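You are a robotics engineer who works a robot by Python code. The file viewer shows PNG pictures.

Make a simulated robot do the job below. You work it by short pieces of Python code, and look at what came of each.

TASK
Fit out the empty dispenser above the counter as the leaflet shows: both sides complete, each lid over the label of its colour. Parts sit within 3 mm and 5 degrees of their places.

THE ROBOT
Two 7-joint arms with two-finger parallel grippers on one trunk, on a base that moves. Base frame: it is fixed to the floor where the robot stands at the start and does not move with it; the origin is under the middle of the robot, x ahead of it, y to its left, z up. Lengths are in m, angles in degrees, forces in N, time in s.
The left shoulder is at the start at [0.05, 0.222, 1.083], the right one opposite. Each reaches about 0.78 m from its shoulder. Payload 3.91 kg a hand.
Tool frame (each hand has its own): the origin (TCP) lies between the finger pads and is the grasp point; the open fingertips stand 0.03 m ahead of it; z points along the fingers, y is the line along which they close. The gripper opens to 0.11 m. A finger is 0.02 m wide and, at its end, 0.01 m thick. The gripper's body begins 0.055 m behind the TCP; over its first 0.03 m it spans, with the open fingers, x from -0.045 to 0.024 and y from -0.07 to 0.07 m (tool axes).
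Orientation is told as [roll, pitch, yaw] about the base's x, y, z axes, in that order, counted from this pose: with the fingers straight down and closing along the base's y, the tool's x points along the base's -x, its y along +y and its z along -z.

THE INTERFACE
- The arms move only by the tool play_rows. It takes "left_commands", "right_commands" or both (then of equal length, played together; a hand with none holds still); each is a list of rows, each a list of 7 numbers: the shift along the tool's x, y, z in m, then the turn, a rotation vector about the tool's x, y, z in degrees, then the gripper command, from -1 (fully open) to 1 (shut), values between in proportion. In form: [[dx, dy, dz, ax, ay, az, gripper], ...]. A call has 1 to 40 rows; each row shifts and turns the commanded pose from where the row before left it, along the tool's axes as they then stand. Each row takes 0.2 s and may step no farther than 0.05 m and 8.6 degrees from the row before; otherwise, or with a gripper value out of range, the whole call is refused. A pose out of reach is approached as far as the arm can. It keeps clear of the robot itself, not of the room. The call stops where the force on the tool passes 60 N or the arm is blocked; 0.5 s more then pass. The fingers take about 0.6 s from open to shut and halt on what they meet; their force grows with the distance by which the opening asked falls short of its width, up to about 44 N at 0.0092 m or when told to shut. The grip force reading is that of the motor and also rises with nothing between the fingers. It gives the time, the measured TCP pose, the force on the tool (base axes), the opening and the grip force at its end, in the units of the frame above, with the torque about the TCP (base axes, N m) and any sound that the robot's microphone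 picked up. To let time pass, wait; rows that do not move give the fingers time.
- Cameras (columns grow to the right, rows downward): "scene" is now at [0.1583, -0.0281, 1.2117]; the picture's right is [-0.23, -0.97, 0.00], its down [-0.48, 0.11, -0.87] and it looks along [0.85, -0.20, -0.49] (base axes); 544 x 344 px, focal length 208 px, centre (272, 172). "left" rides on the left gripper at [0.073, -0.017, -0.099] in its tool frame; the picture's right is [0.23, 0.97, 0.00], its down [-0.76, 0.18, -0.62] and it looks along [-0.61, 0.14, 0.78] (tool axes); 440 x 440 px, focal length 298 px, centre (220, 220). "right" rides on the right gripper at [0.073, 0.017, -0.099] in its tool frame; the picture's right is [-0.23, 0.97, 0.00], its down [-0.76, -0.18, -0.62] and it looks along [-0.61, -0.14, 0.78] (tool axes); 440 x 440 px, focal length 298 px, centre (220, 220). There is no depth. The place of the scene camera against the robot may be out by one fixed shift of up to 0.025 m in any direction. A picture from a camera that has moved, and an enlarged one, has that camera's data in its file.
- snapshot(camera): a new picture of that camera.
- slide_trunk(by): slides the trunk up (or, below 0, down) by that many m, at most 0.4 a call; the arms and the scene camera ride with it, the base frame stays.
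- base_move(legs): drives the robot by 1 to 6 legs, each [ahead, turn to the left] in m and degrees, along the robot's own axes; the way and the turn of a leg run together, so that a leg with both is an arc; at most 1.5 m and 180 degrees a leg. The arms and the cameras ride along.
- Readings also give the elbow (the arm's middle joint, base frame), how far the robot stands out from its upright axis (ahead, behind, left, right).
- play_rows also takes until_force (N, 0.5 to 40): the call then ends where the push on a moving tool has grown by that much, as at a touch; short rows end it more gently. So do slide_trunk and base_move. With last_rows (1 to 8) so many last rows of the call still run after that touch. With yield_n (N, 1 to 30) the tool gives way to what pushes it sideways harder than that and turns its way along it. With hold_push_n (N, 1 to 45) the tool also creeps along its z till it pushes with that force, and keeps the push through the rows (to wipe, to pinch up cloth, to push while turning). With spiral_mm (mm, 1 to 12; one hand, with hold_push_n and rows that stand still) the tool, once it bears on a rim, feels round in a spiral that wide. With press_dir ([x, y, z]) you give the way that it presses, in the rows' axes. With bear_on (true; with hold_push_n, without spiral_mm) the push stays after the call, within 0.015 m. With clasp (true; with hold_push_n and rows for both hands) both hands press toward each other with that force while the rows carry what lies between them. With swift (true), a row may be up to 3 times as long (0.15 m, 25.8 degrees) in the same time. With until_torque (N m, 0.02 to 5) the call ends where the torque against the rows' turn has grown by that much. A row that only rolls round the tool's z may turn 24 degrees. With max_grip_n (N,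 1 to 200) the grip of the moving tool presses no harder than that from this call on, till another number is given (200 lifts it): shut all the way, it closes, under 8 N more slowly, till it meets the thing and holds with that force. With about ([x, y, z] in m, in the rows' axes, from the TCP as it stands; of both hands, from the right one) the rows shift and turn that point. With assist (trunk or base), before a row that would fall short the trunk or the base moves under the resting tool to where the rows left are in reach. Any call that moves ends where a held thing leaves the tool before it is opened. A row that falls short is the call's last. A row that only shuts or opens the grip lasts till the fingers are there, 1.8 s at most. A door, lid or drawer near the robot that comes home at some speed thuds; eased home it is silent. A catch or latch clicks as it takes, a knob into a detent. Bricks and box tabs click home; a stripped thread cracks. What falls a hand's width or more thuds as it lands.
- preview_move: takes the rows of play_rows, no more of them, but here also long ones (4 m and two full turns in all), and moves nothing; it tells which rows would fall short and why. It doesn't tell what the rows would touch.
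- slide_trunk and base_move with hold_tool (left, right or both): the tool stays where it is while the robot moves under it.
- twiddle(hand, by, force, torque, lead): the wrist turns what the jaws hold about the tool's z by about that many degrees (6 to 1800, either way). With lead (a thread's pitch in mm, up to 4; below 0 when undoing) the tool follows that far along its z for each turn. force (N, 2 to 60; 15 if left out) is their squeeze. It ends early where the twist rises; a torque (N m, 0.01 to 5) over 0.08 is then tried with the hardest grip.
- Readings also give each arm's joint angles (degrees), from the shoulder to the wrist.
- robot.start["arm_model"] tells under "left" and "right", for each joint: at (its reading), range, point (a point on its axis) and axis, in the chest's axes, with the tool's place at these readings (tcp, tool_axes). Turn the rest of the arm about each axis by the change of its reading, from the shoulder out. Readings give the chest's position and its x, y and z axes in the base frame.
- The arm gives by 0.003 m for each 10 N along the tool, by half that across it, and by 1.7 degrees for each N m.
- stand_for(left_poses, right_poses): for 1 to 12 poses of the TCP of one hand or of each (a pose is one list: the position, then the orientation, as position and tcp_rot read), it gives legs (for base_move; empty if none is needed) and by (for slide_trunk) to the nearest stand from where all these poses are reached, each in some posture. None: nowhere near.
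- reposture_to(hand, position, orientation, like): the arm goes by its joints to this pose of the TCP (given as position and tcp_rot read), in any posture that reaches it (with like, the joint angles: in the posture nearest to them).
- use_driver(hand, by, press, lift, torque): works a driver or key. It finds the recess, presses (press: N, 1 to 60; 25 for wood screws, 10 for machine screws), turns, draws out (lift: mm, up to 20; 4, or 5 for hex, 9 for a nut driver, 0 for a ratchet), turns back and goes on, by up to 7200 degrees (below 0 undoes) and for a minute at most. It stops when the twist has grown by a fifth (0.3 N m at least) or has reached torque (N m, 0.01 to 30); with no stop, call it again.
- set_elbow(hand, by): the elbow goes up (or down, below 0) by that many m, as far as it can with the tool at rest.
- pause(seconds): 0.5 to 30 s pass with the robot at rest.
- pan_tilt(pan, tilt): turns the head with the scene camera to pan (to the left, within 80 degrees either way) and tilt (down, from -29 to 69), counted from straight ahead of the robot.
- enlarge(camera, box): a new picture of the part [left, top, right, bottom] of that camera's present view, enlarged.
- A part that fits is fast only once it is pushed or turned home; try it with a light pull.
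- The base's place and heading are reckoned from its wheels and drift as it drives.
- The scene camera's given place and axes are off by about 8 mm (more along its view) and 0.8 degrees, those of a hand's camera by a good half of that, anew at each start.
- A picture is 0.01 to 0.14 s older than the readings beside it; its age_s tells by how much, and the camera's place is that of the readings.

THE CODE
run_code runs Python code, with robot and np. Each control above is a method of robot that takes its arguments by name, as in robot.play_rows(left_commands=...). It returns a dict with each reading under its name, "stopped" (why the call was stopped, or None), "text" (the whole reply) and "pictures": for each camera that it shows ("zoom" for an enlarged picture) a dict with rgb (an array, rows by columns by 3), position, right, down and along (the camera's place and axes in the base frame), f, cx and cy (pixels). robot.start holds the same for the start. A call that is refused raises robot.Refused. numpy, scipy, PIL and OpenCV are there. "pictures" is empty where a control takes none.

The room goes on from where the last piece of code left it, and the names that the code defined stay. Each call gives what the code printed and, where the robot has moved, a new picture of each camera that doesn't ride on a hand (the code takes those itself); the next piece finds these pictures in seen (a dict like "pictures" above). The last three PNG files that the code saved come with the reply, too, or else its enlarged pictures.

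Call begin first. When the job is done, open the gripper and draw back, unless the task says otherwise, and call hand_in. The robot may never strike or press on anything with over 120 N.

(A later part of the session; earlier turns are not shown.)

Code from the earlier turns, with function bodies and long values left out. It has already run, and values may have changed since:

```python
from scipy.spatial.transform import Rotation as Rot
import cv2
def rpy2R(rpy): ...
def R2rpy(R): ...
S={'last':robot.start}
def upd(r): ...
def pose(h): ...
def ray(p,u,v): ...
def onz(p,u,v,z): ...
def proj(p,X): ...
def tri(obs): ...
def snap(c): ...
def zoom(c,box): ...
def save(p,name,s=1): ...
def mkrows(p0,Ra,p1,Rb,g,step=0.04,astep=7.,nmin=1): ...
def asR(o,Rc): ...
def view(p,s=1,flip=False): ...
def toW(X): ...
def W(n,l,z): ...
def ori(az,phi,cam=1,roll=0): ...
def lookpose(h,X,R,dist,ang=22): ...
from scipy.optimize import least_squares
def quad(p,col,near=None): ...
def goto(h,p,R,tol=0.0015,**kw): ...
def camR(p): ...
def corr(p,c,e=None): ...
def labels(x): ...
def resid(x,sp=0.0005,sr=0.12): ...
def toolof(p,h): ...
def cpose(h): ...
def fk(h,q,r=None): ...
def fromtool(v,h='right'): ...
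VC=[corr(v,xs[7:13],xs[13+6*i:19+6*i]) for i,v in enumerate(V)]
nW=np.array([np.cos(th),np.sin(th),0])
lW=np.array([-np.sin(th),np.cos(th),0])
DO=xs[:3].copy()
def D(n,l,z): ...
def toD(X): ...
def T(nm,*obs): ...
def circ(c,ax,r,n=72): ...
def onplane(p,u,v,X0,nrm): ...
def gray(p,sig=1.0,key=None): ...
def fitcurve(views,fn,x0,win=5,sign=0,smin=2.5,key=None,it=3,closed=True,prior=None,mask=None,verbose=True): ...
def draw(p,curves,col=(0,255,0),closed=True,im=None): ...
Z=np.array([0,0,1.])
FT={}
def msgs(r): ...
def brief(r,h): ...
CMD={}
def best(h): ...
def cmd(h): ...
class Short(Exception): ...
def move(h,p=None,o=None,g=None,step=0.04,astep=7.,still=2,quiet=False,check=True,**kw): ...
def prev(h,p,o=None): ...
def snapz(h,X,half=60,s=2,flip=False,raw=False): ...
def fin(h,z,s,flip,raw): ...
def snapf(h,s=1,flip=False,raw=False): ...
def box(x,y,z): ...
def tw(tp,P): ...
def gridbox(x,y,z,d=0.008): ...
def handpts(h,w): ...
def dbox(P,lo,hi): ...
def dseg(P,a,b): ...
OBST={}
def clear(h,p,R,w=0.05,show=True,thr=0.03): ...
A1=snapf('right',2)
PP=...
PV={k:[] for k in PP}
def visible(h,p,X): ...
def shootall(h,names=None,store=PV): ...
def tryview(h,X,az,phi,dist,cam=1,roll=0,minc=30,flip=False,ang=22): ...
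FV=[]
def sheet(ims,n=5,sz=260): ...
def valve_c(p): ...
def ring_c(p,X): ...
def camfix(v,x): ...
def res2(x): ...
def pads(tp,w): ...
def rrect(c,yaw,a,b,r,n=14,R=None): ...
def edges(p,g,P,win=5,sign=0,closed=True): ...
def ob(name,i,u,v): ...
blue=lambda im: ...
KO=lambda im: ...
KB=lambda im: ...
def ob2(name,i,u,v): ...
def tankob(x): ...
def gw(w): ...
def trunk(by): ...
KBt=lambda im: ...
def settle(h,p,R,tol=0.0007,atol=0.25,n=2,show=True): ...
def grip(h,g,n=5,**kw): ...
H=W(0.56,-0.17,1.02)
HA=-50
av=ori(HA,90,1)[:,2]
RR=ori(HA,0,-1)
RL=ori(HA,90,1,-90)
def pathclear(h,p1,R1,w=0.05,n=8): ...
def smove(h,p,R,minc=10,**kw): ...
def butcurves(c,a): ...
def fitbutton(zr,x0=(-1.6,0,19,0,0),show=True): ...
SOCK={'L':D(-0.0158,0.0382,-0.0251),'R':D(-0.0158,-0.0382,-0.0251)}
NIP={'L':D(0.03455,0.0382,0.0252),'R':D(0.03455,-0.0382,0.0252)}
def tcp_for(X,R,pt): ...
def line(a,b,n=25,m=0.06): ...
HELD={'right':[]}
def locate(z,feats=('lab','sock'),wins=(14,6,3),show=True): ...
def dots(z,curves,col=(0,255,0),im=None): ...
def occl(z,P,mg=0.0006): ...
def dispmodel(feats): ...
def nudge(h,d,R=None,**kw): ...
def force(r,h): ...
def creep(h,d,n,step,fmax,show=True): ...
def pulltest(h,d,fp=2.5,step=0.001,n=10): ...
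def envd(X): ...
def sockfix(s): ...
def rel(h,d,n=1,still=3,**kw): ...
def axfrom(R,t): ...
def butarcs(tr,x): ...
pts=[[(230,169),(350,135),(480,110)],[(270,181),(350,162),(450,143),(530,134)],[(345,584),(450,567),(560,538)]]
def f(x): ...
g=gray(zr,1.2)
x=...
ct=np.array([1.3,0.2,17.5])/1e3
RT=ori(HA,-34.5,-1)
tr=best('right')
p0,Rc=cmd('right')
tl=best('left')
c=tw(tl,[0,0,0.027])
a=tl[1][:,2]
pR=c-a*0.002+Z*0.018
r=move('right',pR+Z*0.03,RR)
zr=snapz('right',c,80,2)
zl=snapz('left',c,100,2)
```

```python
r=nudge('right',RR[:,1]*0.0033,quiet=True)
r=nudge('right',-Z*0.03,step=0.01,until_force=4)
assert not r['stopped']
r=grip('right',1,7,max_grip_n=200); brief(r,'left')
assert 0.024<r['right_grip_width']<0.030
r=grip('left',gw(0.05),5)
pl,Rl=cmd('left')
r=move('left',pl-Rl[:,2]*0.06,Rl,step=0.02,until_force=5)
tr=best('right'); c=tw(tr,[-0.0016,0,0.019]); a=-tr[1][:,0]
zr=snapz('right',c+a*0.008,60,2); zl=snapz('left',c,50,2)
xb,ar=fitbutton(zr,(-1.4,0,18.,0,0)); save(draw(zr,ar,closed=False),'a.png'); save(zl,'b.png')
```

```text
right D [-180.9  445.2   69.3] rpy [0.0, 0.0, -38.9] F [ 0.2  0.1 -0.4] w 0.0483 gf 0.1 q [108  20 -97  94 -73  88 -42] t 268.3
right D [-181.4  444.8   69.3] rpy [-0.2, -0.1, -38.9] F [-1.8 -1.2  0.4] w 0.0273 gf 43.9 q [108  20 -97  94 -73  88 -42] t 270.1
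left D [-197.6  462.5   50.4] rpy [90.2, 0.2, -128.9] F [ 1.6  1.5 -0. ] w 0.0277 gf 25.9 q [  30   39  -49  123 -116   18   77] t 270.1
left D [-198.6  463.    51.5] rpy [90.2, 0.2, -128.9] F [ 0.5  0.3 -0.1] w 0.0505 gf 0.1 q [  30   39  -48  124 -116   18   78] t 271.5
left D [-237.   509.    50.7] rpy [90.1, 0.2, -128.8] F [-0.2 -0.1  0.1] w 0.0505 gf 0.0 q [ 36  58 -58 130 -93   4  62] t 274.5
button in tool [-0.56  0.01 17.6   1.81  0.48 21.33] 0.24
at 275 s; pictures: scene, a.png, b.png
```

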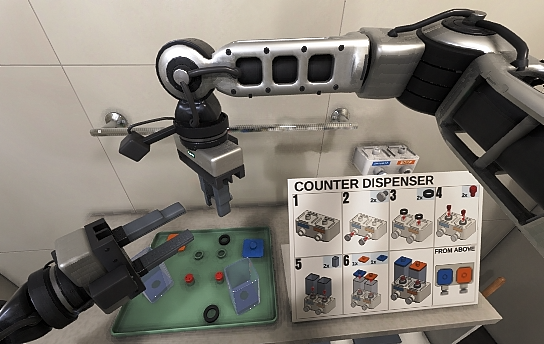

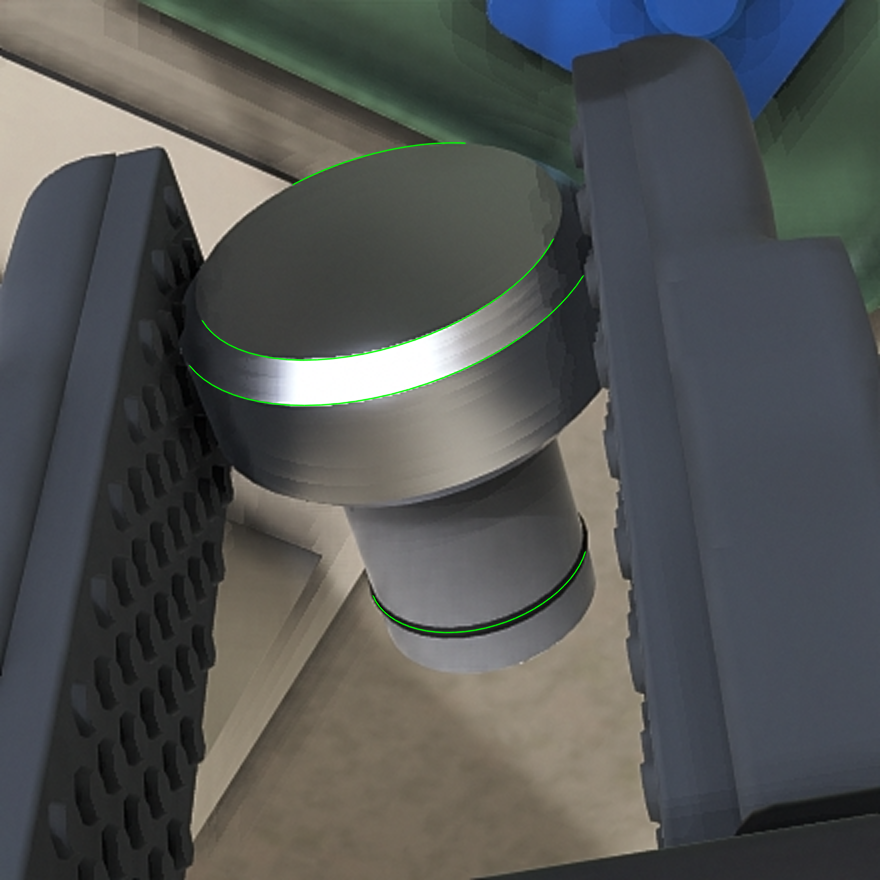

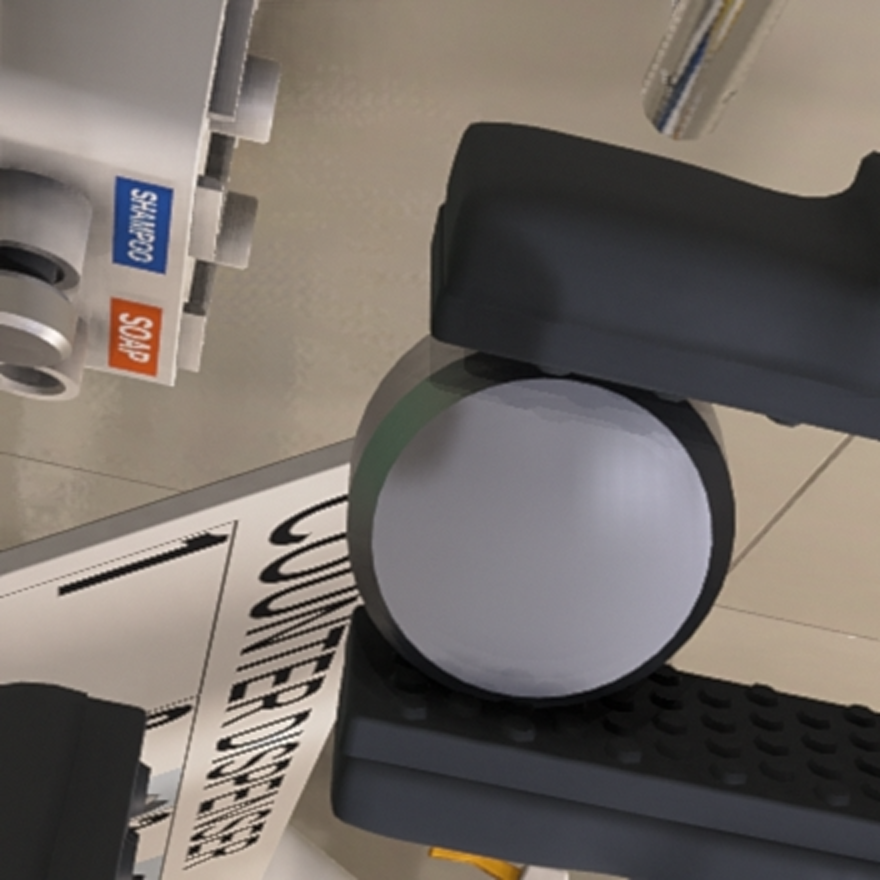

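```python
def rob(r,s=0.5): return np.sign(r)*s*np.sqrt(np.log1p((r/s)**2))
EXTRA=[]
def locate(z,feats=('lab','sock'),wins=(9,5,3),show=True,sp=1.0):
    gs={'g':gray(z),'b':gray(z,1,lambda im:im[...,2]-im[...,0]),'o':gray(z,1,lambda im:im[...,0]-im[...,2])}
    M=dispmodel(feats)+(EXTRA if 'extra' in feats else []); vis=[occl(z,m[0]) for m in M]; p0=z['tool'][0]
    def app(e):
        q=dict(z); eR=Rot.from_rotvec(e[3:],degrees=True).as_matrix(); q['position']=p0+e[:3]/1e3+eR@(z['position']-p0)
        for k in ('right','down','along'): q[k]=eR@z[k]
        q['tool']=(p0+e[:3]/1e3,eR@z['tool'][1]); return q
    e=np.zeros(6)
    for win in wins:
        q=app(e); E=[edges(q,gs[m[1]],m[0],win,m[2],m[3]) for m in M]
        oks=[v&(ed[2]>(2 if m[1]=='g' else 5)) for v,ed,m in zip(vis,E,M)]
        def data(e):
            q=app(e); return np.concatenate([((proj(q,m[0])-ed[0])*ed[1]).sum(1)[ok] for m,ed,ok in zip(M,E,oks)])
        s=least_squares(lambda e:np.r_[rob(data(e)/1.5,win/4),e/[sp,sp,sp,.1,.1,.1]],e);e=s.x
    q=app(e); q['model']=[m[0][ok] for m,ok in zip(M,oks) if ok.sum()>1]; d=data(e)
    if show: print('locate',toW(e[:3]).round(2),e[3:].round(2),'n',len(d),'med',np.median(np.abs(d)).round(2))
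    if np.linalg.norm(e[:3])>3.5 or len(d)<20 or np.median(np.abs(d))>0.7: 
        save(dots(q,q['model']),'bad.png'); raise Short('doubtful fit')
    return q
def nudge(h,d,R=None,**kw):
    kw.setdefault('until_force',5)
    p0,Rc=cmd(h); return move(h,p0+np.array(d),Rc if R is None else R,check=False,**kw)
RI=ori(-1.8,0.2,-1); tipT=np.array([-0.0272,0.00084,0.0181])
p0,_=cmd('right')
r=smove('right',p0+Z*0.08,RR)
r=smove('right',W(0.62,-0.42,1.13),ori(-25,0,-1))
pa=tcp_for(SOCK['R']-nW*0.008,RI,tipT)
r=smove('right',pa+Z*0.14,RI)
r=smove('right',pa+Z*0.05,RI,step=0.01,until_force=6)
z=snapz('right',D(-0.005,0.0,-0.015),130,2,True); q=locate(z,('lab',)); print(toD(tw(q['tool'],tipT))*1e3, toD(tw(cmd('right'),tipT))*1e3)
x=fitcurve([q],lambda x:circ(D(x[0],0.0382,-0.0251),nW,0.0125),[-0.0342],win=10); print('left button face',x)
EXTRA=[(circ(D(x[0],0.0382,-0.0251),nW,0.0125,64),'g',0,True)]
save(dots(q,q['model']+[EXTRA[0][0]]),'a.png')
r=smove('right',pa,RI,step=0.01,until_force=6)
z=snapz('right',D(-0.02,0.0,-0.02),130,2,True); q=locate(z,('lab','sock','extra')); e=toW(tw(q['tool'],tipT)-SOCK['R']); print('tip rel socket',e*1e3); save(dots(q,q['model']),'b.png')
```

```text
path (102.9, 'body', 'leaflet')
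right D [-179.7  443.5  148.9] rpy [-0.1, 0.1, -38.9] F [-0.4 -0.2  0.2] w 0.0273 gf 43.9 q [116  18 -93  88 -66  96 -44] t 275.8
   elbow [ 0.522 -0.449  1.271]
path (67.3, 'finger', 'leaflet')
right D [-121.5  190.9  161.2] rpy [-0.2, 0.2, -14.1] F [-0.1 -0.5  0. ] w 0.0273 gf 43.9 q [116  58 -91  99 -72 109 -96] t 277.7
   elbow [ 0.461 -0.642  1.218]
path (63.8, 'finger', 'leaflet')
right D [-51.9 -41.2 131.4] rpy [0.3, 0.0, 9.2] F [ 0.3 -0.3 -0.1] w 0.0273 gf 44.1 q [ 113   71  -92   68  -90  111 -166] t 280.1
   elbow [ 0.421 -0.688  1.184]
path (40.3, 'finger', 'disp')
right D [-51.1 -39.2  41.9] rpy [0.3, 0.0, 9.2] F [-0.4  0.   0.1] w 0.0273 gf 43.9 q [ 105   76  -98   75  -88   97 -164] t 284.2
   elbow [ 0.411 -0.7    1.165]
locate [ 0.73 -0.67 -0.57] [-0.02 -0.   -0.01] n 91 med 0.09
[-22.8828 -39.1372  23.3491] [-23.8 -38.2  24.9]
  pts 65 med res 0.15
left button face [-0.0344]
path (17.7, 'cam', 'leaflet')
right D [-51.8 -40.5  -8.6] rpy [0.3, 0.1, 9.2] F [ 0.6  0.2 -0.4] w 0.0273 gf 43.7 q [  98   77  -99   76  -88   89 -164] t 286.7
   elbow [ 0.406 -0.705  1.152]
locate [ 1.02  0.73 -0.47] [-0.03 -0.02  0.01] n 140 med 0.2
tip rel socket [-7.5946 -1.2832 -1.9038]
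at 287 s; pictures: scene, a.png, b.png
```

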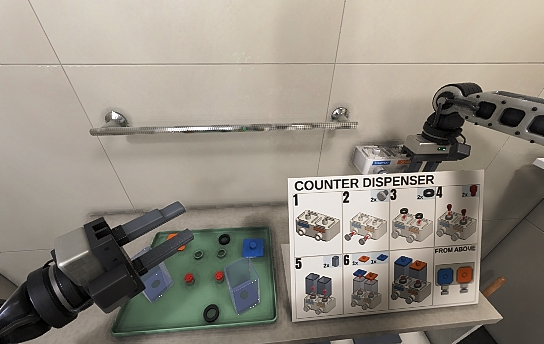

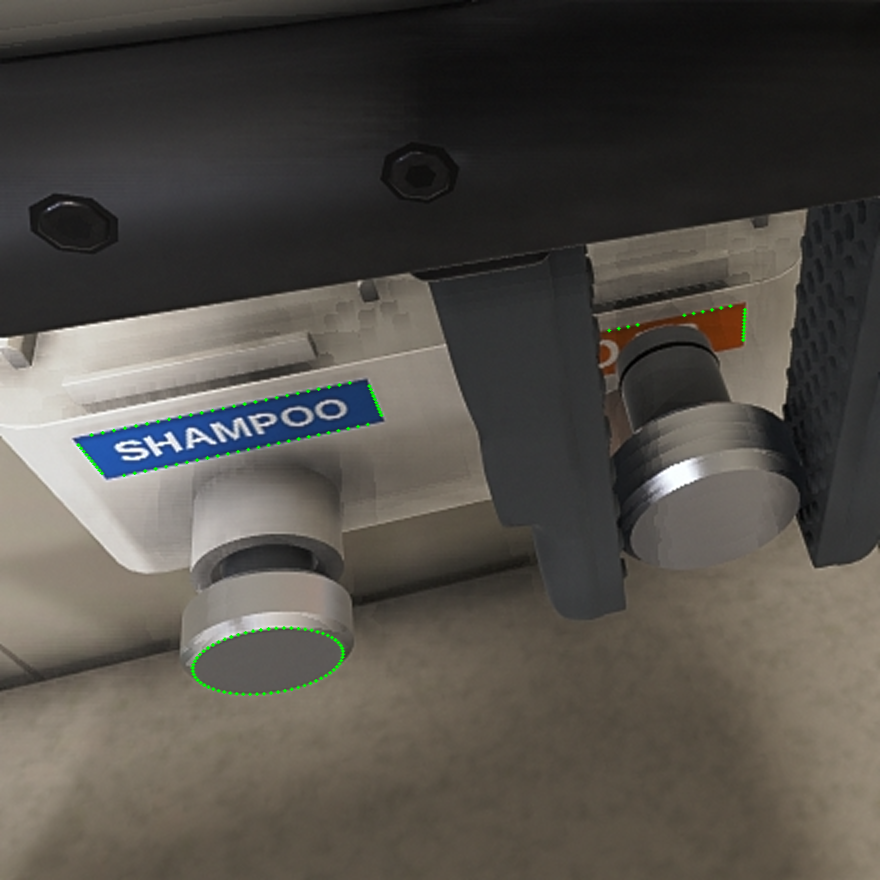

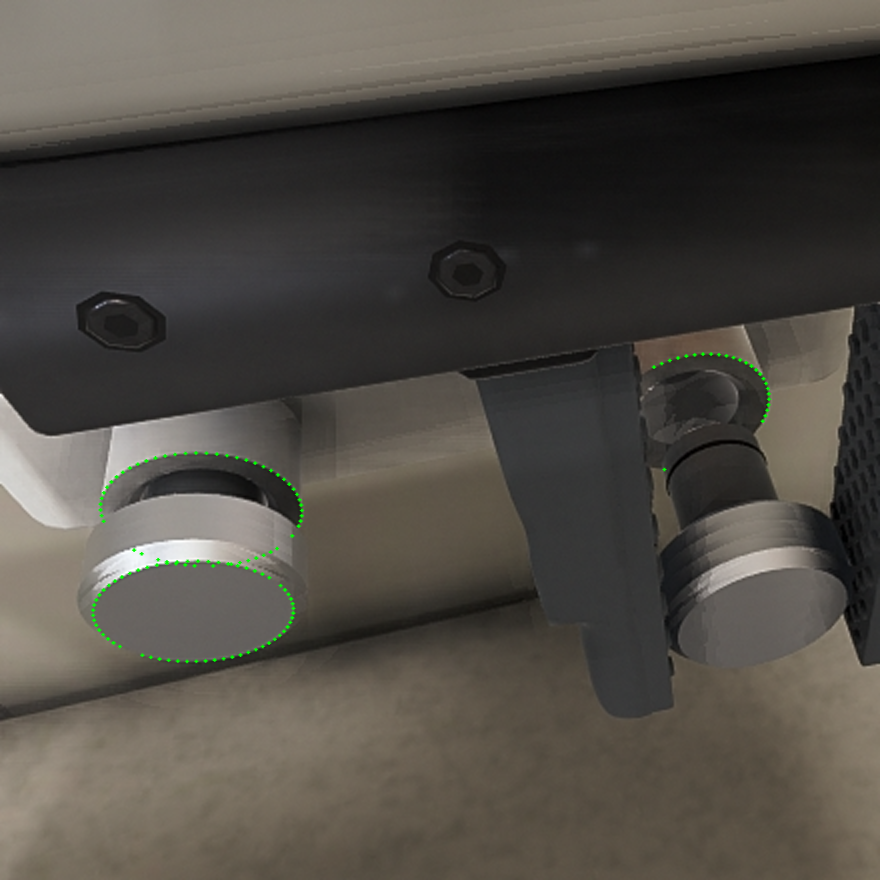

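```python
r=nudge('right',W(-0.003-e[0],-e[1],-e[2]),step=0.003)
z=snapz('right',D(-0.02,0.0,-0.02),130,2,True); q=locate(z,('lab','sock','extra')); e=toW(tw(q['tool'],tipT)-SOCK['R']); print('tip rel socket',e*1e3); save(dots(q,q['model']),'a.png')
assert abs(e[1])<0.001 and abs(e[2])<0.001
r=nudge('right',W(0,-e[1],-e[2]),quiet=True)
r=creep('right',nW,15,0.0015,7)
z=snapz('right',D(-0.02,0.0,-0.02),130,2,True); save(z,'b.png'); q=locate(z,('lab','sock','extra')); e=toW(tw(q['tool'],tipT)-SOCK['R']); print('tip rel socket',e*1e3)
```

```text
right D [-46.5 -38.7  -7.6] rpy [0.3, 0.0, 9.2] F [-0.  -0.3  0. ] w 0.0273 gf 43.7 q [  98   76  -99   75  -88   90 -164] t 287.7
locate [ 0.33  0.39 -0.1 ] [-0.01 -0.03 -0.01] n 134 med 0.23
tip rel socket [-2.9355  1.0547 -0.6347]
Traceback (most recent call last):
  File "code67", line 4, in <module>
    assert abs(e[1])<0.001 and abs(e[2])<0.001
           ^^^^^^^^^^^^^^^^^^^^^^^^^^^^^^^^^^^
AssertionError
at 288 s; pictures: scene, a.png
```

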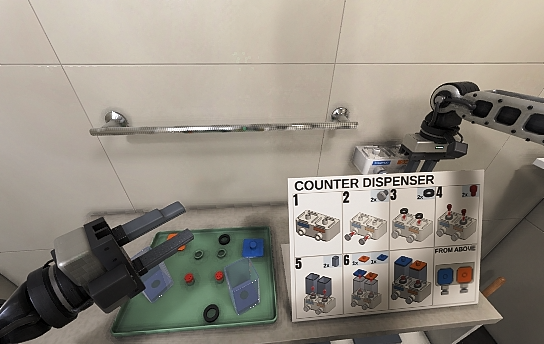

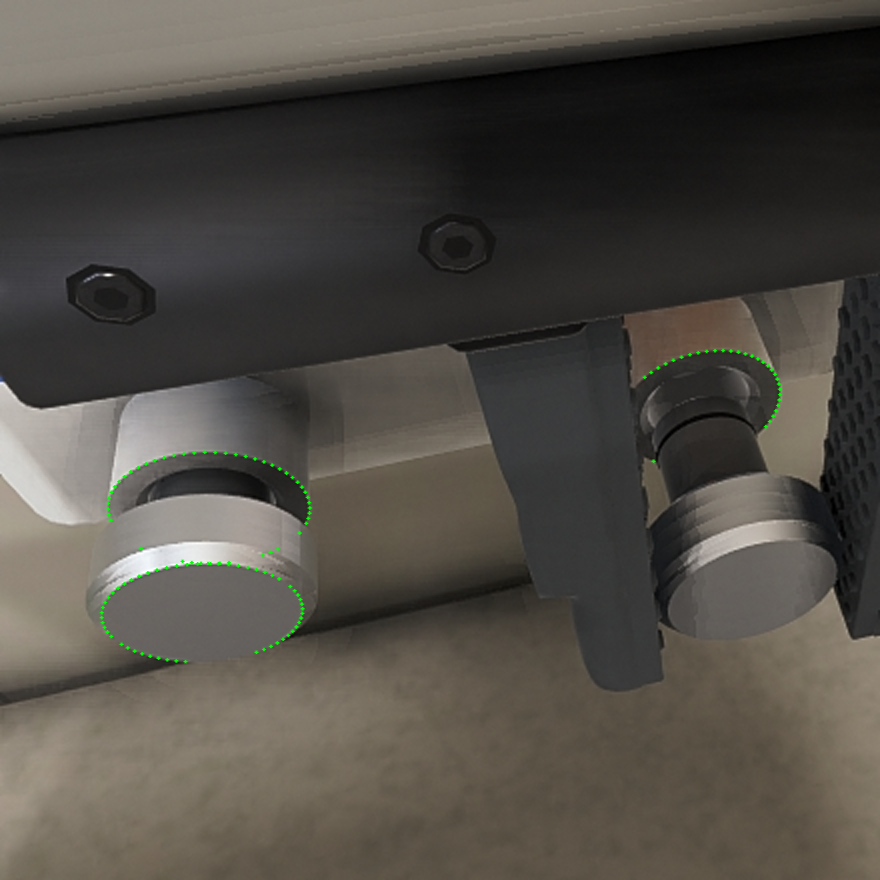

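```python
r=nudge('right',W(0,-e[1]*0.8,-e[2]*0.8),quiet=True)
z=snapz('right',D(-0.02,0.0,-0.02),130,2,True); q=locate(z,('lab','sock','extra')); e=toW(tw(q['tool'],tipT)-SOCK['R']); print('tip rel socket',e*1e3)
assert abs(e[1])<0.001 and abs(e[2])<0.001
r=creep('right',nW,15,0.0015,7)
z=snapz('right',D(-0.02,0.0,-0.02),130,2,True); save(z,'b.png'); q=locate(z,('lab','sock','extra')); e=toW(tw(q['tool'],tipT)-SOCK['R']); print('tip rel socket',e*1e3)
```

```text
locate [ 0.71  0.59 -0.51] [-0.02 -0.04  0.01] n 130 med 0.24
tip rel socket [-3.0526 -0.0552  0.3558]
1.5 [-46.  -39.1  -5.5] F [ 0.1 -0.1  0.1] T [ 0.    0.01 -0.02] 0.0273 []
3.0 [-43.5 -38.9  -6.1] F [-0.  -0.1 -0.3] T [ 0.01  0.08 -0.01] 0.0273 []
4.5 [-42.1 -38.3  -6.1] F [-0.2  0.1 -0.5] T [0.01 0.02 0.01] 0.0273 []
6.0 [-40.  -38.6  -6.7] F [0.2 0.2 0.2] T [-0.01 -0.02  0.01] 0.0273 []
7.5 [-38.9 -38.7  -6.1] F [-0.2 -0.   0.1] T [ 0.    0.02 -0.03] 0.0273 []
9.0 [-37.8 -39.5  -6.9] F [-0.1  0.1 -0. ] T [-0.04  0.01  0.02] 0.0273 []
10.5 [-34.4 -38.   -6.3] F [0.1 0.5 0.2] T [0.   0.02 0.01] 0.0273 []
12.0 [-33.9 -38.4  -6.4] F [-0.2  0.4  0.4] T [0.01 0.02 0.  ] 0.0273 []
13.5 [-34.1 -38.6  -6.7] F [ 0.1  0.1 -0.3] T [-0.03  0.02 -0.03] 0.0273 []
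15.0 [-30.3 -39.4  -5.6] F [-0.4 -0.2 -0.3] T [-0.03  0.04  0.  ] 0.0273 []
16.5 [-31.1 -39.   -7. ] F [-1.8  1.1 -0.4] T [ 0.06 -0.15  0.1 ] 0.0273 ['heard: snap']
18.0 [-31. -39.  -7.] F [-5.4  3.8 -0.3] T [ 0.05 -0.11  0.16] 0.0273 []
19.5 [-31. -39.  -7.] F [-8.7  4.  -0.5] T [ 0.11 -0.09  0.26] 0.0273 []
locate [ 1.34 -0.56 -0.01] [-0.02 -0.   -0.02] n 182 med 0.23
tip rel socket [13.6339  0.2334  0.0763]
at 300 s; pictures: scene, b.png
```

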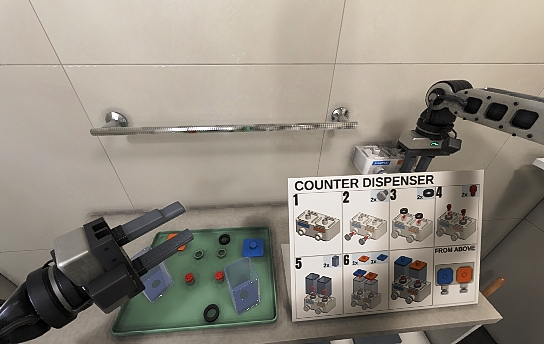

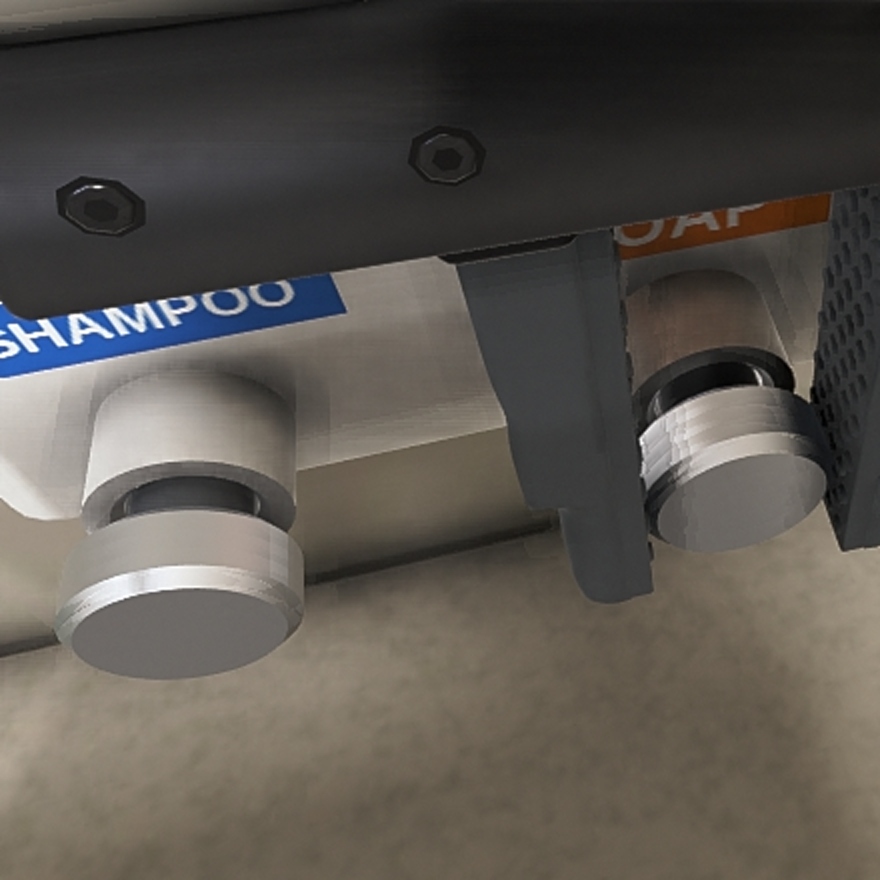

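```python
f=pulltest('right',-nW,step=0.0012); print(f)
assert f>2.5
r=creep('right',nW,1,0.0012,99)
r=grip('right',gw(0.042),5)
r=nudge('right',-nW*0.008,quiet=True)
r=nudge('right',Z*0.14,step=0.02,until_force=8)
HELD['right']=[]
z=snapz('right',D(-0.02,0.0,-0.02),90,2,True); q=locate(z,('lab',))
for s in (1,-1):
    x=fitcurve([q],lambda x:circ(D(x[0],x[1],-0.0251),nW,0.0125),[-0.0344,s*0.0382],win=6); print('button face',x)
save(z,'a.png')
```

```text
1.2 [-31. -39.  -7.] F [-6.   3.7 -0.4] T [ 0.12 -0.04  0.2 ] 0.0273 []
1.2 [-31. -39.  -7.] F [-3.   3.  -0.2] T [ 0.11 -0.02  0.2 ] 0.0273 []
1.2 [-31.  -39.   -7.1] F [-0.6  2.4 -0.7] T [0.12 0.02 0.25] 0.0273 []
1.2 [-31.1 -39.   -7.1] F [ 2.3  2.4 -0.4] T [ 0.08 -0.04  0.23] 0.0273 []
1.2 [-31.1 -38.9  -7.1] F [ 7.3  1.2 -0.8] T [-0.01  0.02  0.2 ] 0.0273 []
7.328005216395395
1.2 [-31.  -38.9  -7.1] F [ 5.5  2.  -0.7] T [0.03 0.03 0.12] 0.0273 []
right D [-29.9 -38.5  -6.8] rpy [0.2, -0.1, 9.6] F [ 0.1  0.1 -0. ] w 0.0421 gf 0.0 q [  98   73  -99   70  -87   89 -167] t 307.4
right D [-38.7 -39.9 133.6] rpy [0.2, -0.2, 9.0] F [-0.1 -0.4  0.3] w 0.0421 gf 0.1 q [ 112   69  -90   64  -92  111 -168] t 314.6
locate [ 0.26  0.36 -0.06] [ 0.02  0.02 -0.01] n 137 med 0.22
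  pts 49 med res 0.14
button face [-0.0344  0.0382]
  pts 48 med res 0.1
button face [-0.0344 -0.0382]
at 315 s; pictures: scene, a.png
```

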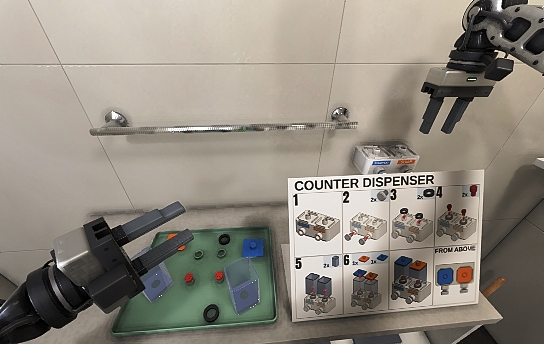

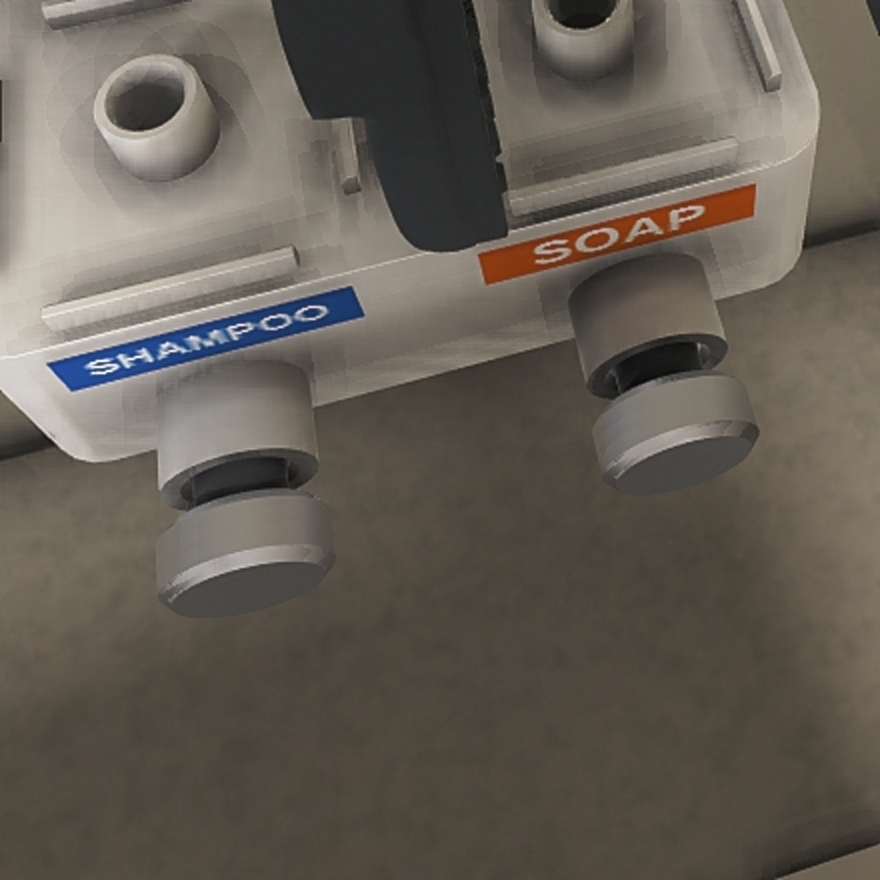

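```python
def rectify(p,c,half,z,ppm=8):
    """top view of the plane z round c: wall direction up, left to the left"""
    n=int(2*half*1000*ppm); a=(np.arange(n)+0.5)/n*2*half-half
    X=np.array(c)[None,None]*[1,1,0]+[0,0,z]-a[:,None,None]*nW-a[None,:,None]*lW
    uv=proj(p,X.reshape(-1,3)).reshape(n,n,2)-0.5
    im=cv2.remap(p['rgb'],uv[...,0].astype(np.float32),uv[...,1].astype(np.float32),cv2.INTER_LINEAR)
    for m in np.arange(-np.floor(half*100)*10,half*1000+0.1,10):
        k=int(n/2+m*ppm); cv2.line(im,(k,0),(k,8),(255,255,0),1); cv2.line(im,(0,k),(8,k),(255,255,0),1)
        cv2.putText(im,str(int(-m)),(10,k+4),0,0.4,(255,255,0),1); cv2.putText(im,str(int(-m)),(k-10,22),0,0.4,(255,255,0),1)
    return im
save(np.vstack([np.hstack([rectify(v,PP['ringN'],0.04,0.775,5) for v in PV['ringN'][i:i+3]]) for i in (0,3)]),'a.png')
save(np.vstack([np.hstack([rectify(VC[j],NIP['R'],0.04,DO[2]+zz,7) for j in (3,8)]) for zz in (0.0112,0.016)]),'b.png')
```

```text
at 315 s; pictures: a.png, b.png
```

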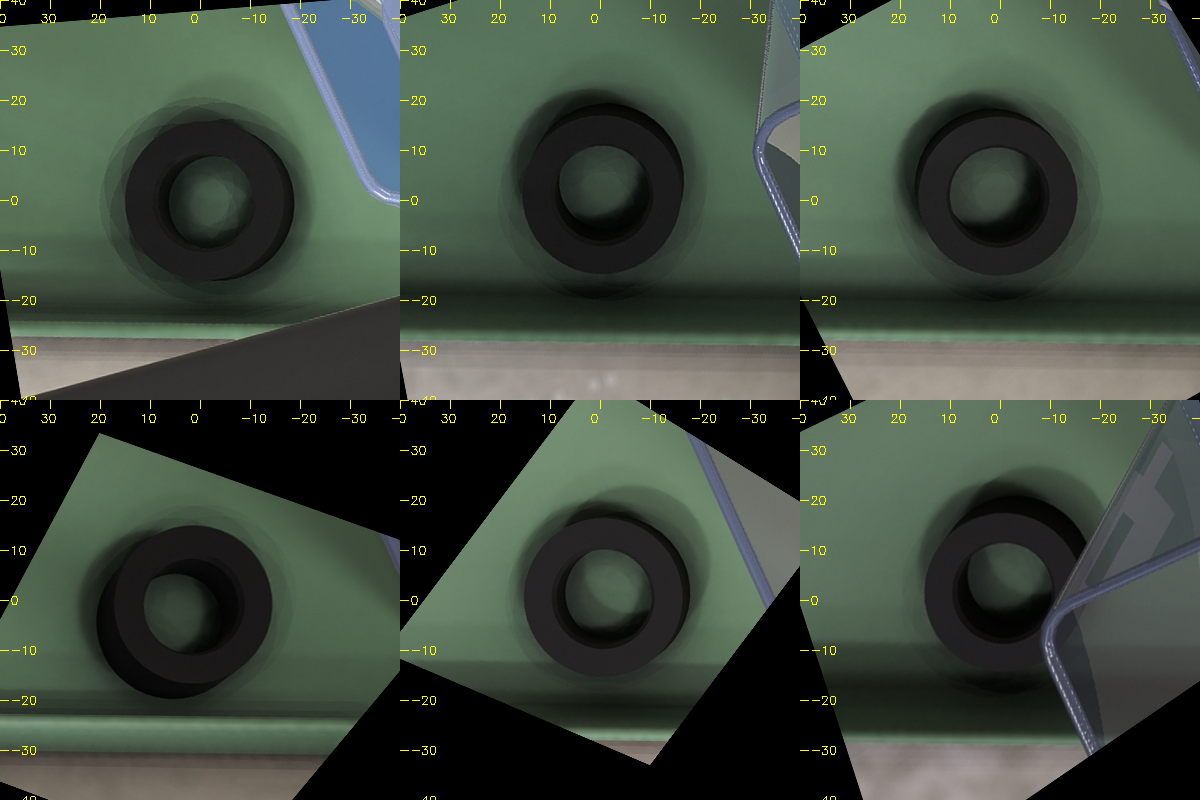

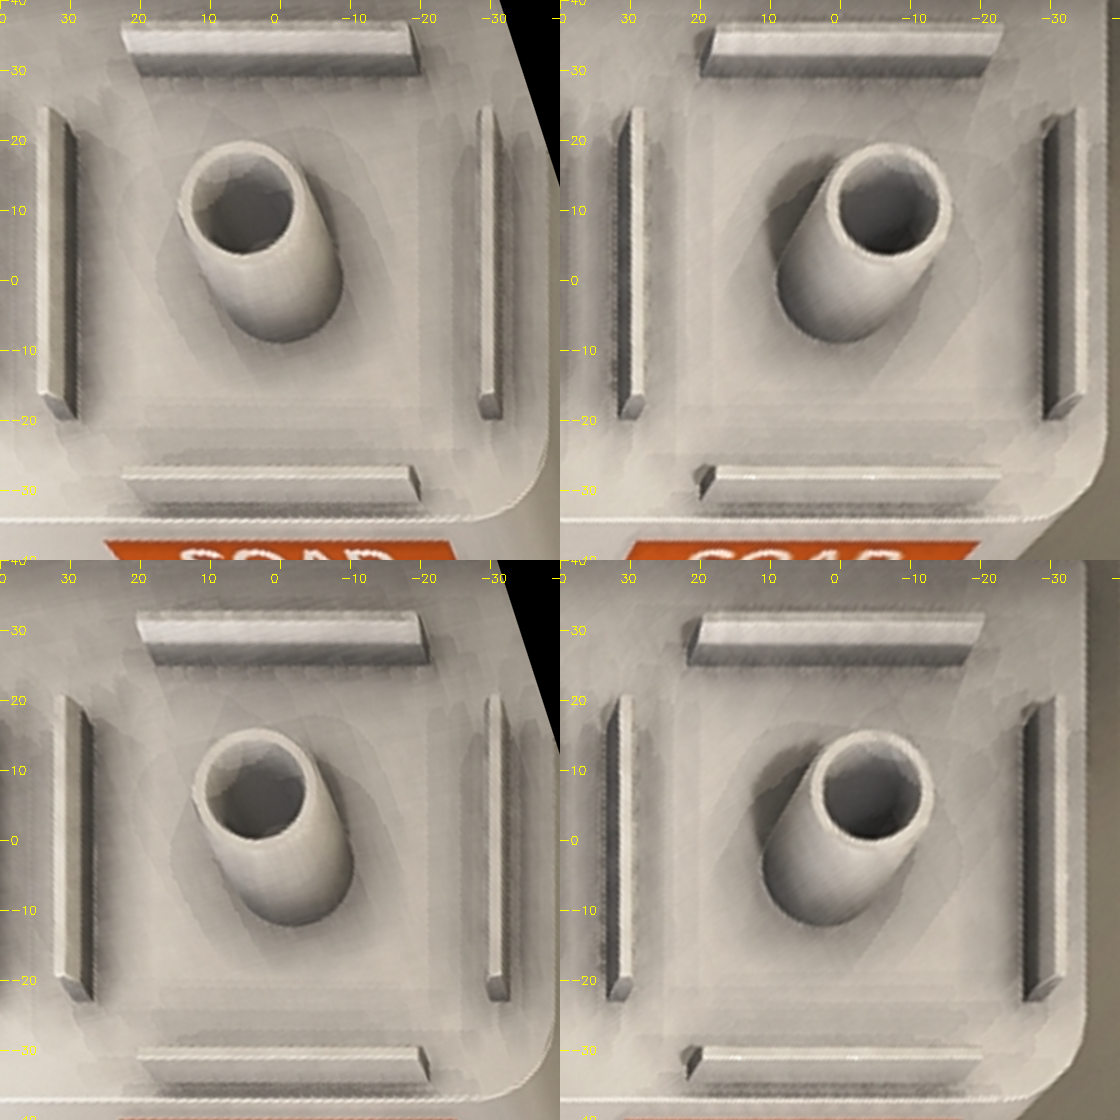

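```python
Av=FV[2]
for nm,uv in dict(BL=(80,160),FL=(210,565),BR=(752,-20)).items(): pass
f0=view(A1,1)
print('tray back',[toW(onz(A1,*uv,0.776)).round(4) for uv in [(400,64),(700,153)]],'left',[toW(onz(A1,*uv,0.776)).round(4) for uv in [(290,120),(268,190)]],'right',toW(onz(A1,862,340,0.776)).round(4))
def Wd(n,l,z): return np.array([n,l,z])-toW(DO)
def cylob(c,r,z1): 
    c=toD(c); zt=z1-DO[2]
    return lambda P: np.where((P[:,2]<zt)&(np.hypot(*(P[:,:2]-c[:2]).T)<r),-0.001,np.hypot(np.clip(np.hypot(*(P[:,:2]-c[:2]).T)-r,0,None),np.clip(P[:,2]-zt,0,None)))
OBST['rimF']=lambda P: dbox(P,Wd(0.464,-0.27,0.75),Wd(0.471,0.06,0.777))
OBST['rimB']=lambda P: dbox(P,Wd(0.716,-0.27,0.75),Wd(0.724,0.06,0.777))
for k in ('butL','butR'): OBST['sl_'+k]=cylob(PP[k],0.0125,0.776)
for k in ('valL','valR'): OBST[k]=cylob(PP[k],0.01,0.789)
for k in ('lidO','lidB'): OBST[k]=cylob(FT[k][:3],0.037,0.776); OBST[k+'k']=cylob(FT[k][:3],0.01,0.789)
_handpts=handpts
import functools
@functools.lru_cache(None)
def _hp(h,w):
    p=dict(_handpts(h,w)); yy=max(0.063,w/2+0.016)
    p['body']=np.vstack([gridbox((-0.026,0.026),(-yy,yy),(-0.10,-0.055)),gridbox((-0.046,0),(-0.035,0.035),(-0.10,-0.055))]); return p
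def handpts(h,w): return _hp(h,round(w,3))
def clear(h,p,R,w=0.05,show=True,thr=0.03,skip=()):
    out=[]
    for nm,P in handpts(h,w).items():
        for k,d in envd(p+P@R.T).items():
            if k in skip or (nm,k) in skip: continue
            out.append((round(float(d.min())*1e3,1),nm,k))
    out.sort()
    if show: print([o for o in out if o[0]<thr*1e3][:6] or out[:1])
    return out[0]
def ringpt(phi,cam=-1,off=0.005,gap=0.001):
    """tool-frame place of the ring's middle: 'off' from the lowest fingertip corner, that corner 'gap' over the floor"""
    R=ori(0,phi,cam); corner=np.array([0.01*-cam,0,0.03]); return corner+R.T@(nW*off+Z*(0.0035-gap))
for k in ('ringN','ringF'):
    for phi in (12,20,28):
        print(k,phi,[(az,)+clear('right',tcp_for(PP[k],ori(az,phi,-1),ringpt(phi)),ori(az,phi,-1),0.041,False,skip=[('finger','counter')])[::2] for az in (-30,-20,-10,0,10,20,40)])
```

```text
tray back [array([0.7184, 0.0063, 0.776 ]), array([ 0.7184, -0.1618,  0.776 ])] left [array([0.6731, 0.0578, 0.776 ]), array([0.6327, 0.0585, 0.776 ])] right [ 0.6537 -0.2721  0.776 ]
ringN 12 [(-30, -0.3, 'tankR'), (-20, -1.4, 'tankR'), (-10, -6.4, 'tankR'), (0, -9.8, 'tankR'), (10, -11.5, 'tankR'), (20, -13.1, 'tankR'), (40, -17.7, 'tankR')]
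ringN 20 [(-30, -0.0, 'rimF'), (-20, 3.6, 'rimF'), (-10, 0.9, 'tankR'), (0, -4.7, 'tankR'), (10, -8.3, 'tankR'), (20, -12.0, 'tankR'), (40, -17.0, 'tankR')]
ringN 28 [(-30, -1.2, 'rimF'), (-20, 1.7, 'rimF'), (-10, 6.0, 'rimF'), (0, 4.0, 'tankR'), (10, -4.0, 'tankR'), (20, -7.1, 'tankR'), (40, -16.3, 'tankR')]
ringF 12 [(-30, 5.6, 'rimB'), (-20, 9.4, 'rimB'), (-10, 13.8, 'rimB'), (0, 18.6, 'lidB'), (10, 13.8, 'rimB'), (20, 9.4, 'rimB'), (40, 2.7, 'rimB')]
ringF 20 [(-30, 5.8, 'tankL'), (-20, 10.1, 'rimB'), (-10, 14.6, 'rimB'), (0, 14.7, 'tankR'), (10, 2.0, 'tankR'), (20, -0.6, 'tankR'), (40, -4.5, 'tankR')]
ringF 28 [(-30, -8.4, 'tankL'), (-20, 11.1, 'rimB'), (-10, 15.1, 'lidB'), (0, 14.5, 'tankR'), (10, -9.2, 'tankR'), (20, -16.0, 'tankR'), (40, -17.9, 'tankR')]
at 315 s; pictures: none, as the robot has not moved
```

```python
OBST['but']=lambda P: np.minimum(dbox(P,(-0.035,0.0235,-0.04),(0,0.053,-0.0105)),dbox(P,(-0.035,-0.053,-0.04),(0,-0.0235,-0.0105)))
for s in 'LR':
    for phi,cam in ((12,-1),(15,-1),(20,-1),(28,-1),(35,1)):
        R=ori(0,phi,cam); print(s,phi,cam,end=' '); clear('right',tcp_for(NIP[s]-Z*0.0105,R,ringpt(phi,cam)),R,0.036,skip=[('finger','disp')])
# park the left hand
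r=smove('left',W(0.46,0.10,1.05),ori(-40,60,1,-60))
r=smove('left',W(0.45,0.16,1.05),ori(-30,20,1,0))
PHI=15
r=smove('right',W(0.62,-0.42,1.13),ori(-10,10,-1),g=gw(0.043))
r=smove('right',W(0.62,-0.16,1.08),ori(0,PHI,-1))
RG=ori(0,PHI,-1); rp=ringpt(PHI); pg=tcp_for(PP['ringF'],RG,rp)
r=smove('right',W(0.64,-0.14,0.90),RG)
r=smove('right',pg+Z*0.035,RG)
```

```text
L 12 -1 [(13.3, 'body', 'wall'), (13.9, 'wrist', 'wall'), (19.8, 'body', 'rail')]
L 15 -1 [(18.4, 'body', 'wall'), (19.8, 'body', 'rail'), (21.3, 'wrist', 'wall')]
L 20 -1 [(19.8, 'body', 'rail'), (26.9, 'body', 'wall')]
L 28 -1 [(17.4, 'cam', 'leaflet'), (19.8, 'body', 'rail')]
L 35 1 [(19.4, 'cam', 'wall'), (19.8, 'body', 'rail')]
R 12 -1 [(13.3, 'body', 'wall'), (13.9, 'wrist', 'wall')]
R 15 -1 [(18.4, 'body', 'wall'), (21.3, 'wrist', 'wall')]
R 20 -1 [(26.9, 'body', 'wall')]
R 28 -1 [(17.4, 'cam', 'leaflet')]
R 35 1 [(19.4, 'cam', 'wall')]
path (108.2, 'body', 'tankL')
left D [-281.5  711.9   78.9] rpy [56.6, 25.7, -135.0] F [-0.5  0.5  0.3] w 0.0505 gf 0.1 q [ 28 100 -33 126 -41  30   7] t 316.2
   elbow [0.055 0.266 1.189]
path (173.3, 'finger', 'tankL')
left D [-291.6  771.8   79.2] rpy [-0.3, 20.2, 160.8] F [-0.   0.1 -0. ] w 0.0505 gf 0.1 q [ 50  71 -25 116 -88  99  -6] t 318.7
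   elbow [0.153 0.275 1.091]
path (65.2, 'wrist', 'wall')
right D [-120.4  190.2  159.2] rpy [0.0, -10.0, 0.8] F [-0.6  0.9 -0.1] w 0.0421 gf 0.1 q [ 116   61  -88  107  -80  106 -108] t 320.7
   elbow [ 0.455 -0.651  1.211]
path (40.6, 'finger', 'leaflet')
right D [-121.7  450.7  112.4] rpy [0.3, -14.7, 10.7] F [0.2 0.5 0.1] w 0.0421 gf 0.0 q [109  18 -91  88 -87  94 -95] t 322.6
   elbow [ 0.534 -0.447  1.235]
path (73.6, 'body', 'leaflet')
right D [-101.9  469.7  -69. ] rpy [0.3, -14.9, 10.8] F [ 0.3  0.7 -0.2] w 0.0421 gf 0.0 q [  91   14 -102   84 -103   77  -91] t 324.1
   elbow [ 0.545 -0.422  1.144]
path (30.5, 'cam', 'tankR')
right D [ -62.7  472.3 -136.1] rpy [0.3, -14.9, 10.8] F [ 0.6  0.2 -0.3] w 0.0421 gf 0.1 q [  83   10 -105   69 -106   69  -99] t 325.0
   elbow [ 0.544 -0.402  1.104]
at 325 s; pictures: scene
```

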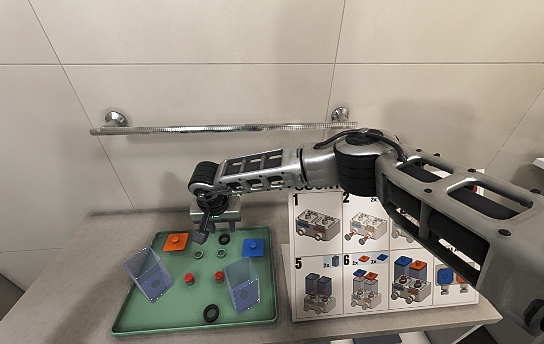

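```python
def armclear(h,r=None):
    r=r or S['last']; _,_,P=fk(h,r[h+'_joint angles'],r); sh,el,wr=P[1],P[3],P[5]
    f=np.linspace(0,1,30)[:,None]; out=[]
    for nm,X,rad in (('upper',sh+(el-sh)*f,np.full(30,0.06)),('fore',el+(wr-el)*f,np.interp(f[:,0],[0,0.25,0.4,0.85,1],[0.06,0.05,0.04,0.04,0.05]))):
        for k,d in envd(X).items(): out.append((round(float((d-rad).min())*1e3),nm,k))
    return min(out)
print(armclear('right'))
r=upd(robot.set_elbow(hand='right',by=0.06)); brief(r,'right'); print(toW(r['right_elbow']),armclear('right'))
```

```text
(6, 'fore', 'leaflet')
right D [ -62.9  472.4 -135.7] rpy [0.4, -14.8, 10.7] F [0.6 0.1 0.6] w 0.0421 gf 0.1 q [  96    3 -128   69  -85   54  -98] t 326.2
[ 0.5392 -0.3712  1.162 ] (35, 'fore', 'leaflet')
at 326 s; pictures: scene
```

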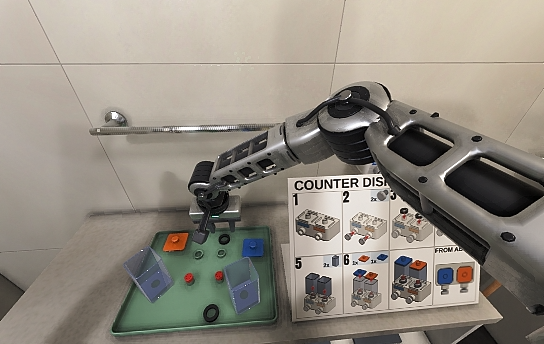

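```python
r=upd(robot.slide_trunk(by=0.05,hold_tool='right')); CMD.clear(); brief(r,'right'); print(r['chest position'],toW(r['right_elbow']),armclear('right'))
def smove(h,p,R,minc=10,**kw):
    w=max(S['last'][h+'_grip_width'],(1-kw['g'])*0.055 if kw.get('g') is not None else 0)
    if pathclear(h,np.array(p),R,w)<minc: raise Short('too close')
    r=move(h,p,R,**kw); a=armclear(h); print('   elbow',toW(r[h+'_elbow']).round(3),a)
    if a[0]<10: raise Short('arm near')
    if r['stopped']: raise Short('stopped')
    return r
KG=lambda im: im[...,1]
def ringsil(p,c,ax=Z,ro=0.0163,ri=0.0093,hh=0.0035):
    """outer silhouette of the ring as 3D points"""
    P=circ(c,ax,ro,72); v=p['position']-c; sg=np.sign(v@ax); v=v-ax*(v@ax); near=((P-c)@v)>0
    return P+np.where(near,-hh*sg,hh*sg)[:,None]*ax
def fitring(z,c0,free=(0,1),win=14,show=True,useocc=False):
    g=gray(z,1.2,KG); x=np.zeros(4); B=np.stack([nW,lW,Z])
    def cur(x): 
        return ringsil(z,c0+x[:3]@B/1e3,ro=0.0163+x[3]/1e3)
    for w in (win,6,4):
        P=cur(x); E=edges(z,g,P,w,1); ok=(E[2]>1.0)&occl(z,P)
        f=lambda x:np.r_[rob(((proj(z,cur(x))-E[0])*E[1]).sum(1)[ok],w/4),x/[3,3,0.1,0.3]]
        s=least_squares(f,x); x=s.x
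    if show: print('ring offset',x.round(2),ok.sum(),np.median(np.abs(s.fun)).round(2))
    return c0+x[:3]@B/1e3,cur(x)[ok]
settle('right',pg+Z*0.03,RG,tol=0.001,n=1)
z=snapz('right',PP['ringF'],70,2,True); cR,P=fitring(z,PP['ringF']); save(dots(z,[P]),'a.png')
```

```text
right D [ -62.6  472.3 -136. ] rpy [0.3, -14.8, 10.8] F [ 0.   0.1 -0.9] w 0.0421 gf 0.1 q [  90    1 -131   64  -87   51  -98] t 327.7
[0.1889, -0.2149, 1.1896] [ 0.5326 -0.362   1.1799] (42, 'fore', 'leaflet')
settled [-0.8 -0.3 -0.5] [-0.26 -0.17  0.27]
ring offset [-1.06  0.59  0.01 -0.  ] 72 0.76
at 329 s; pictures: scene, a.png
```

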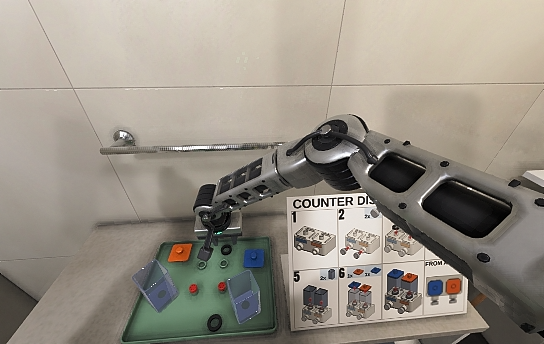

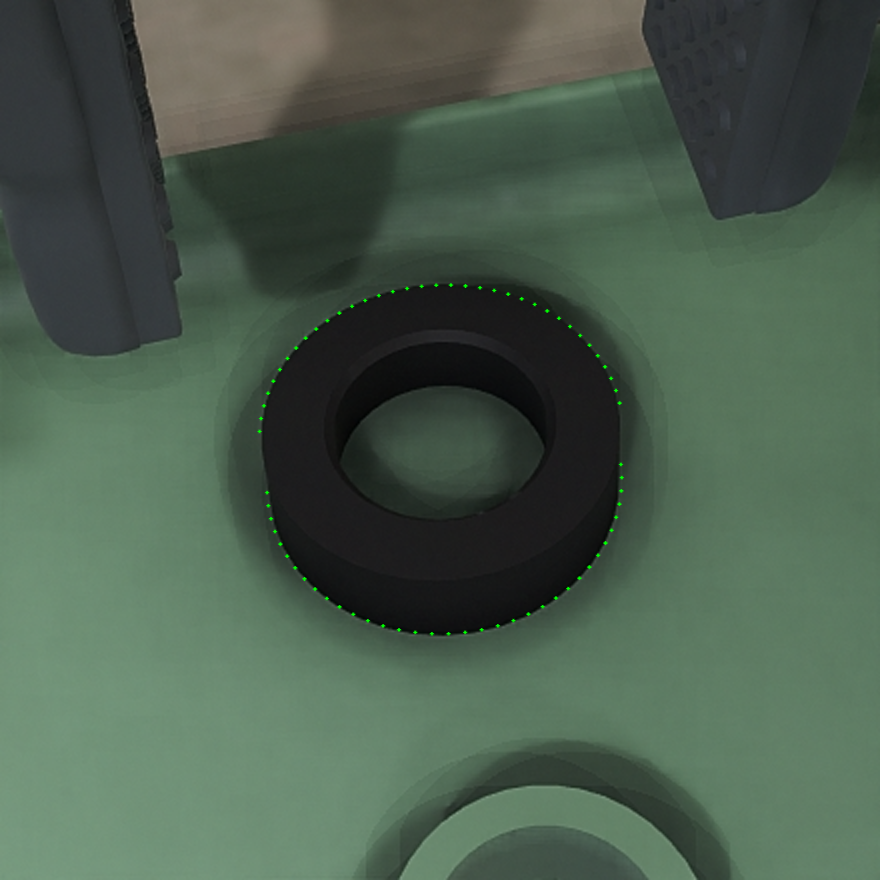

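```python
pg=tcp_for(cR,RG,rp)
p0,_=cmd('right'); pb,_=best('right'); print(toW(pb-p0)*1e3)
r=smove('right',pg+Z*0.003,RG,minc=5,step=0.01,until_force=4)
r=creep('right',-Z,7,0.001,1.2)
tpc=best('right'); print('corner z at touch',tw(tpc,[0.01,0,0.03])[2])
z=snapz('right',cR,70,2,True); c2,P=fitring(z,cR); print('ring in tool',z['tool'][1].T@(c2-z['tool'][0])*1e3,rp*1e3); save(dots(z,[P]),'a.png')
```

```text
[-0.803  -0.2726 -0.5323]
path (16.4, 'finger', 'counter')
right D [ -64.4  472.3 -169.9] rpy [-0.3, -15.1, 11.4] F [-0.2 -0.3  0.3] w 0.0421 gf 0.0 q [  83    0 -128   58  -93   51  -99] t 330.3
   elbow [ 0.531 -0.359  1.142] (25, 'fore', 'leaflet')
1.0 [ -63.5  472.7 -169.9] F [ 0.1  0.2 -0.1] T [ 0.01 -0.   -0.02] 0.0421 []
2.0 [ -63.6  472.8 -169.8] F [ 0.2 -0.4  0. ] T [-0.01  0.02 -0.01] 0.0421 []
3.0 [ -65.2  473.2 -171.2] F [ 0.  -0.6 -0.1] T [ 0.02 -0.    0.03] 0.0421 []
4.0 [ -63.4  474.2 -172.2] F [ 0.3  0.1 -0.1] T [ 0.04 -0.01 -0.03] 0.0421 []
5.0 [ -63.3  474.2 -172.3] F [ 0.3 -0.4  2.5] T [ 0.05 -0.03  0.  ] 0.0421 []
corner z at touch 0.7643423890032542
ring offset [1.2  0.54 0.02 0.21] 67 0.89
ring in tool [ 2.6711 -0.0475 28.2663] [ 4.5233  0.     28.8793]
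at 335 s; pictures: scene, a.png
```

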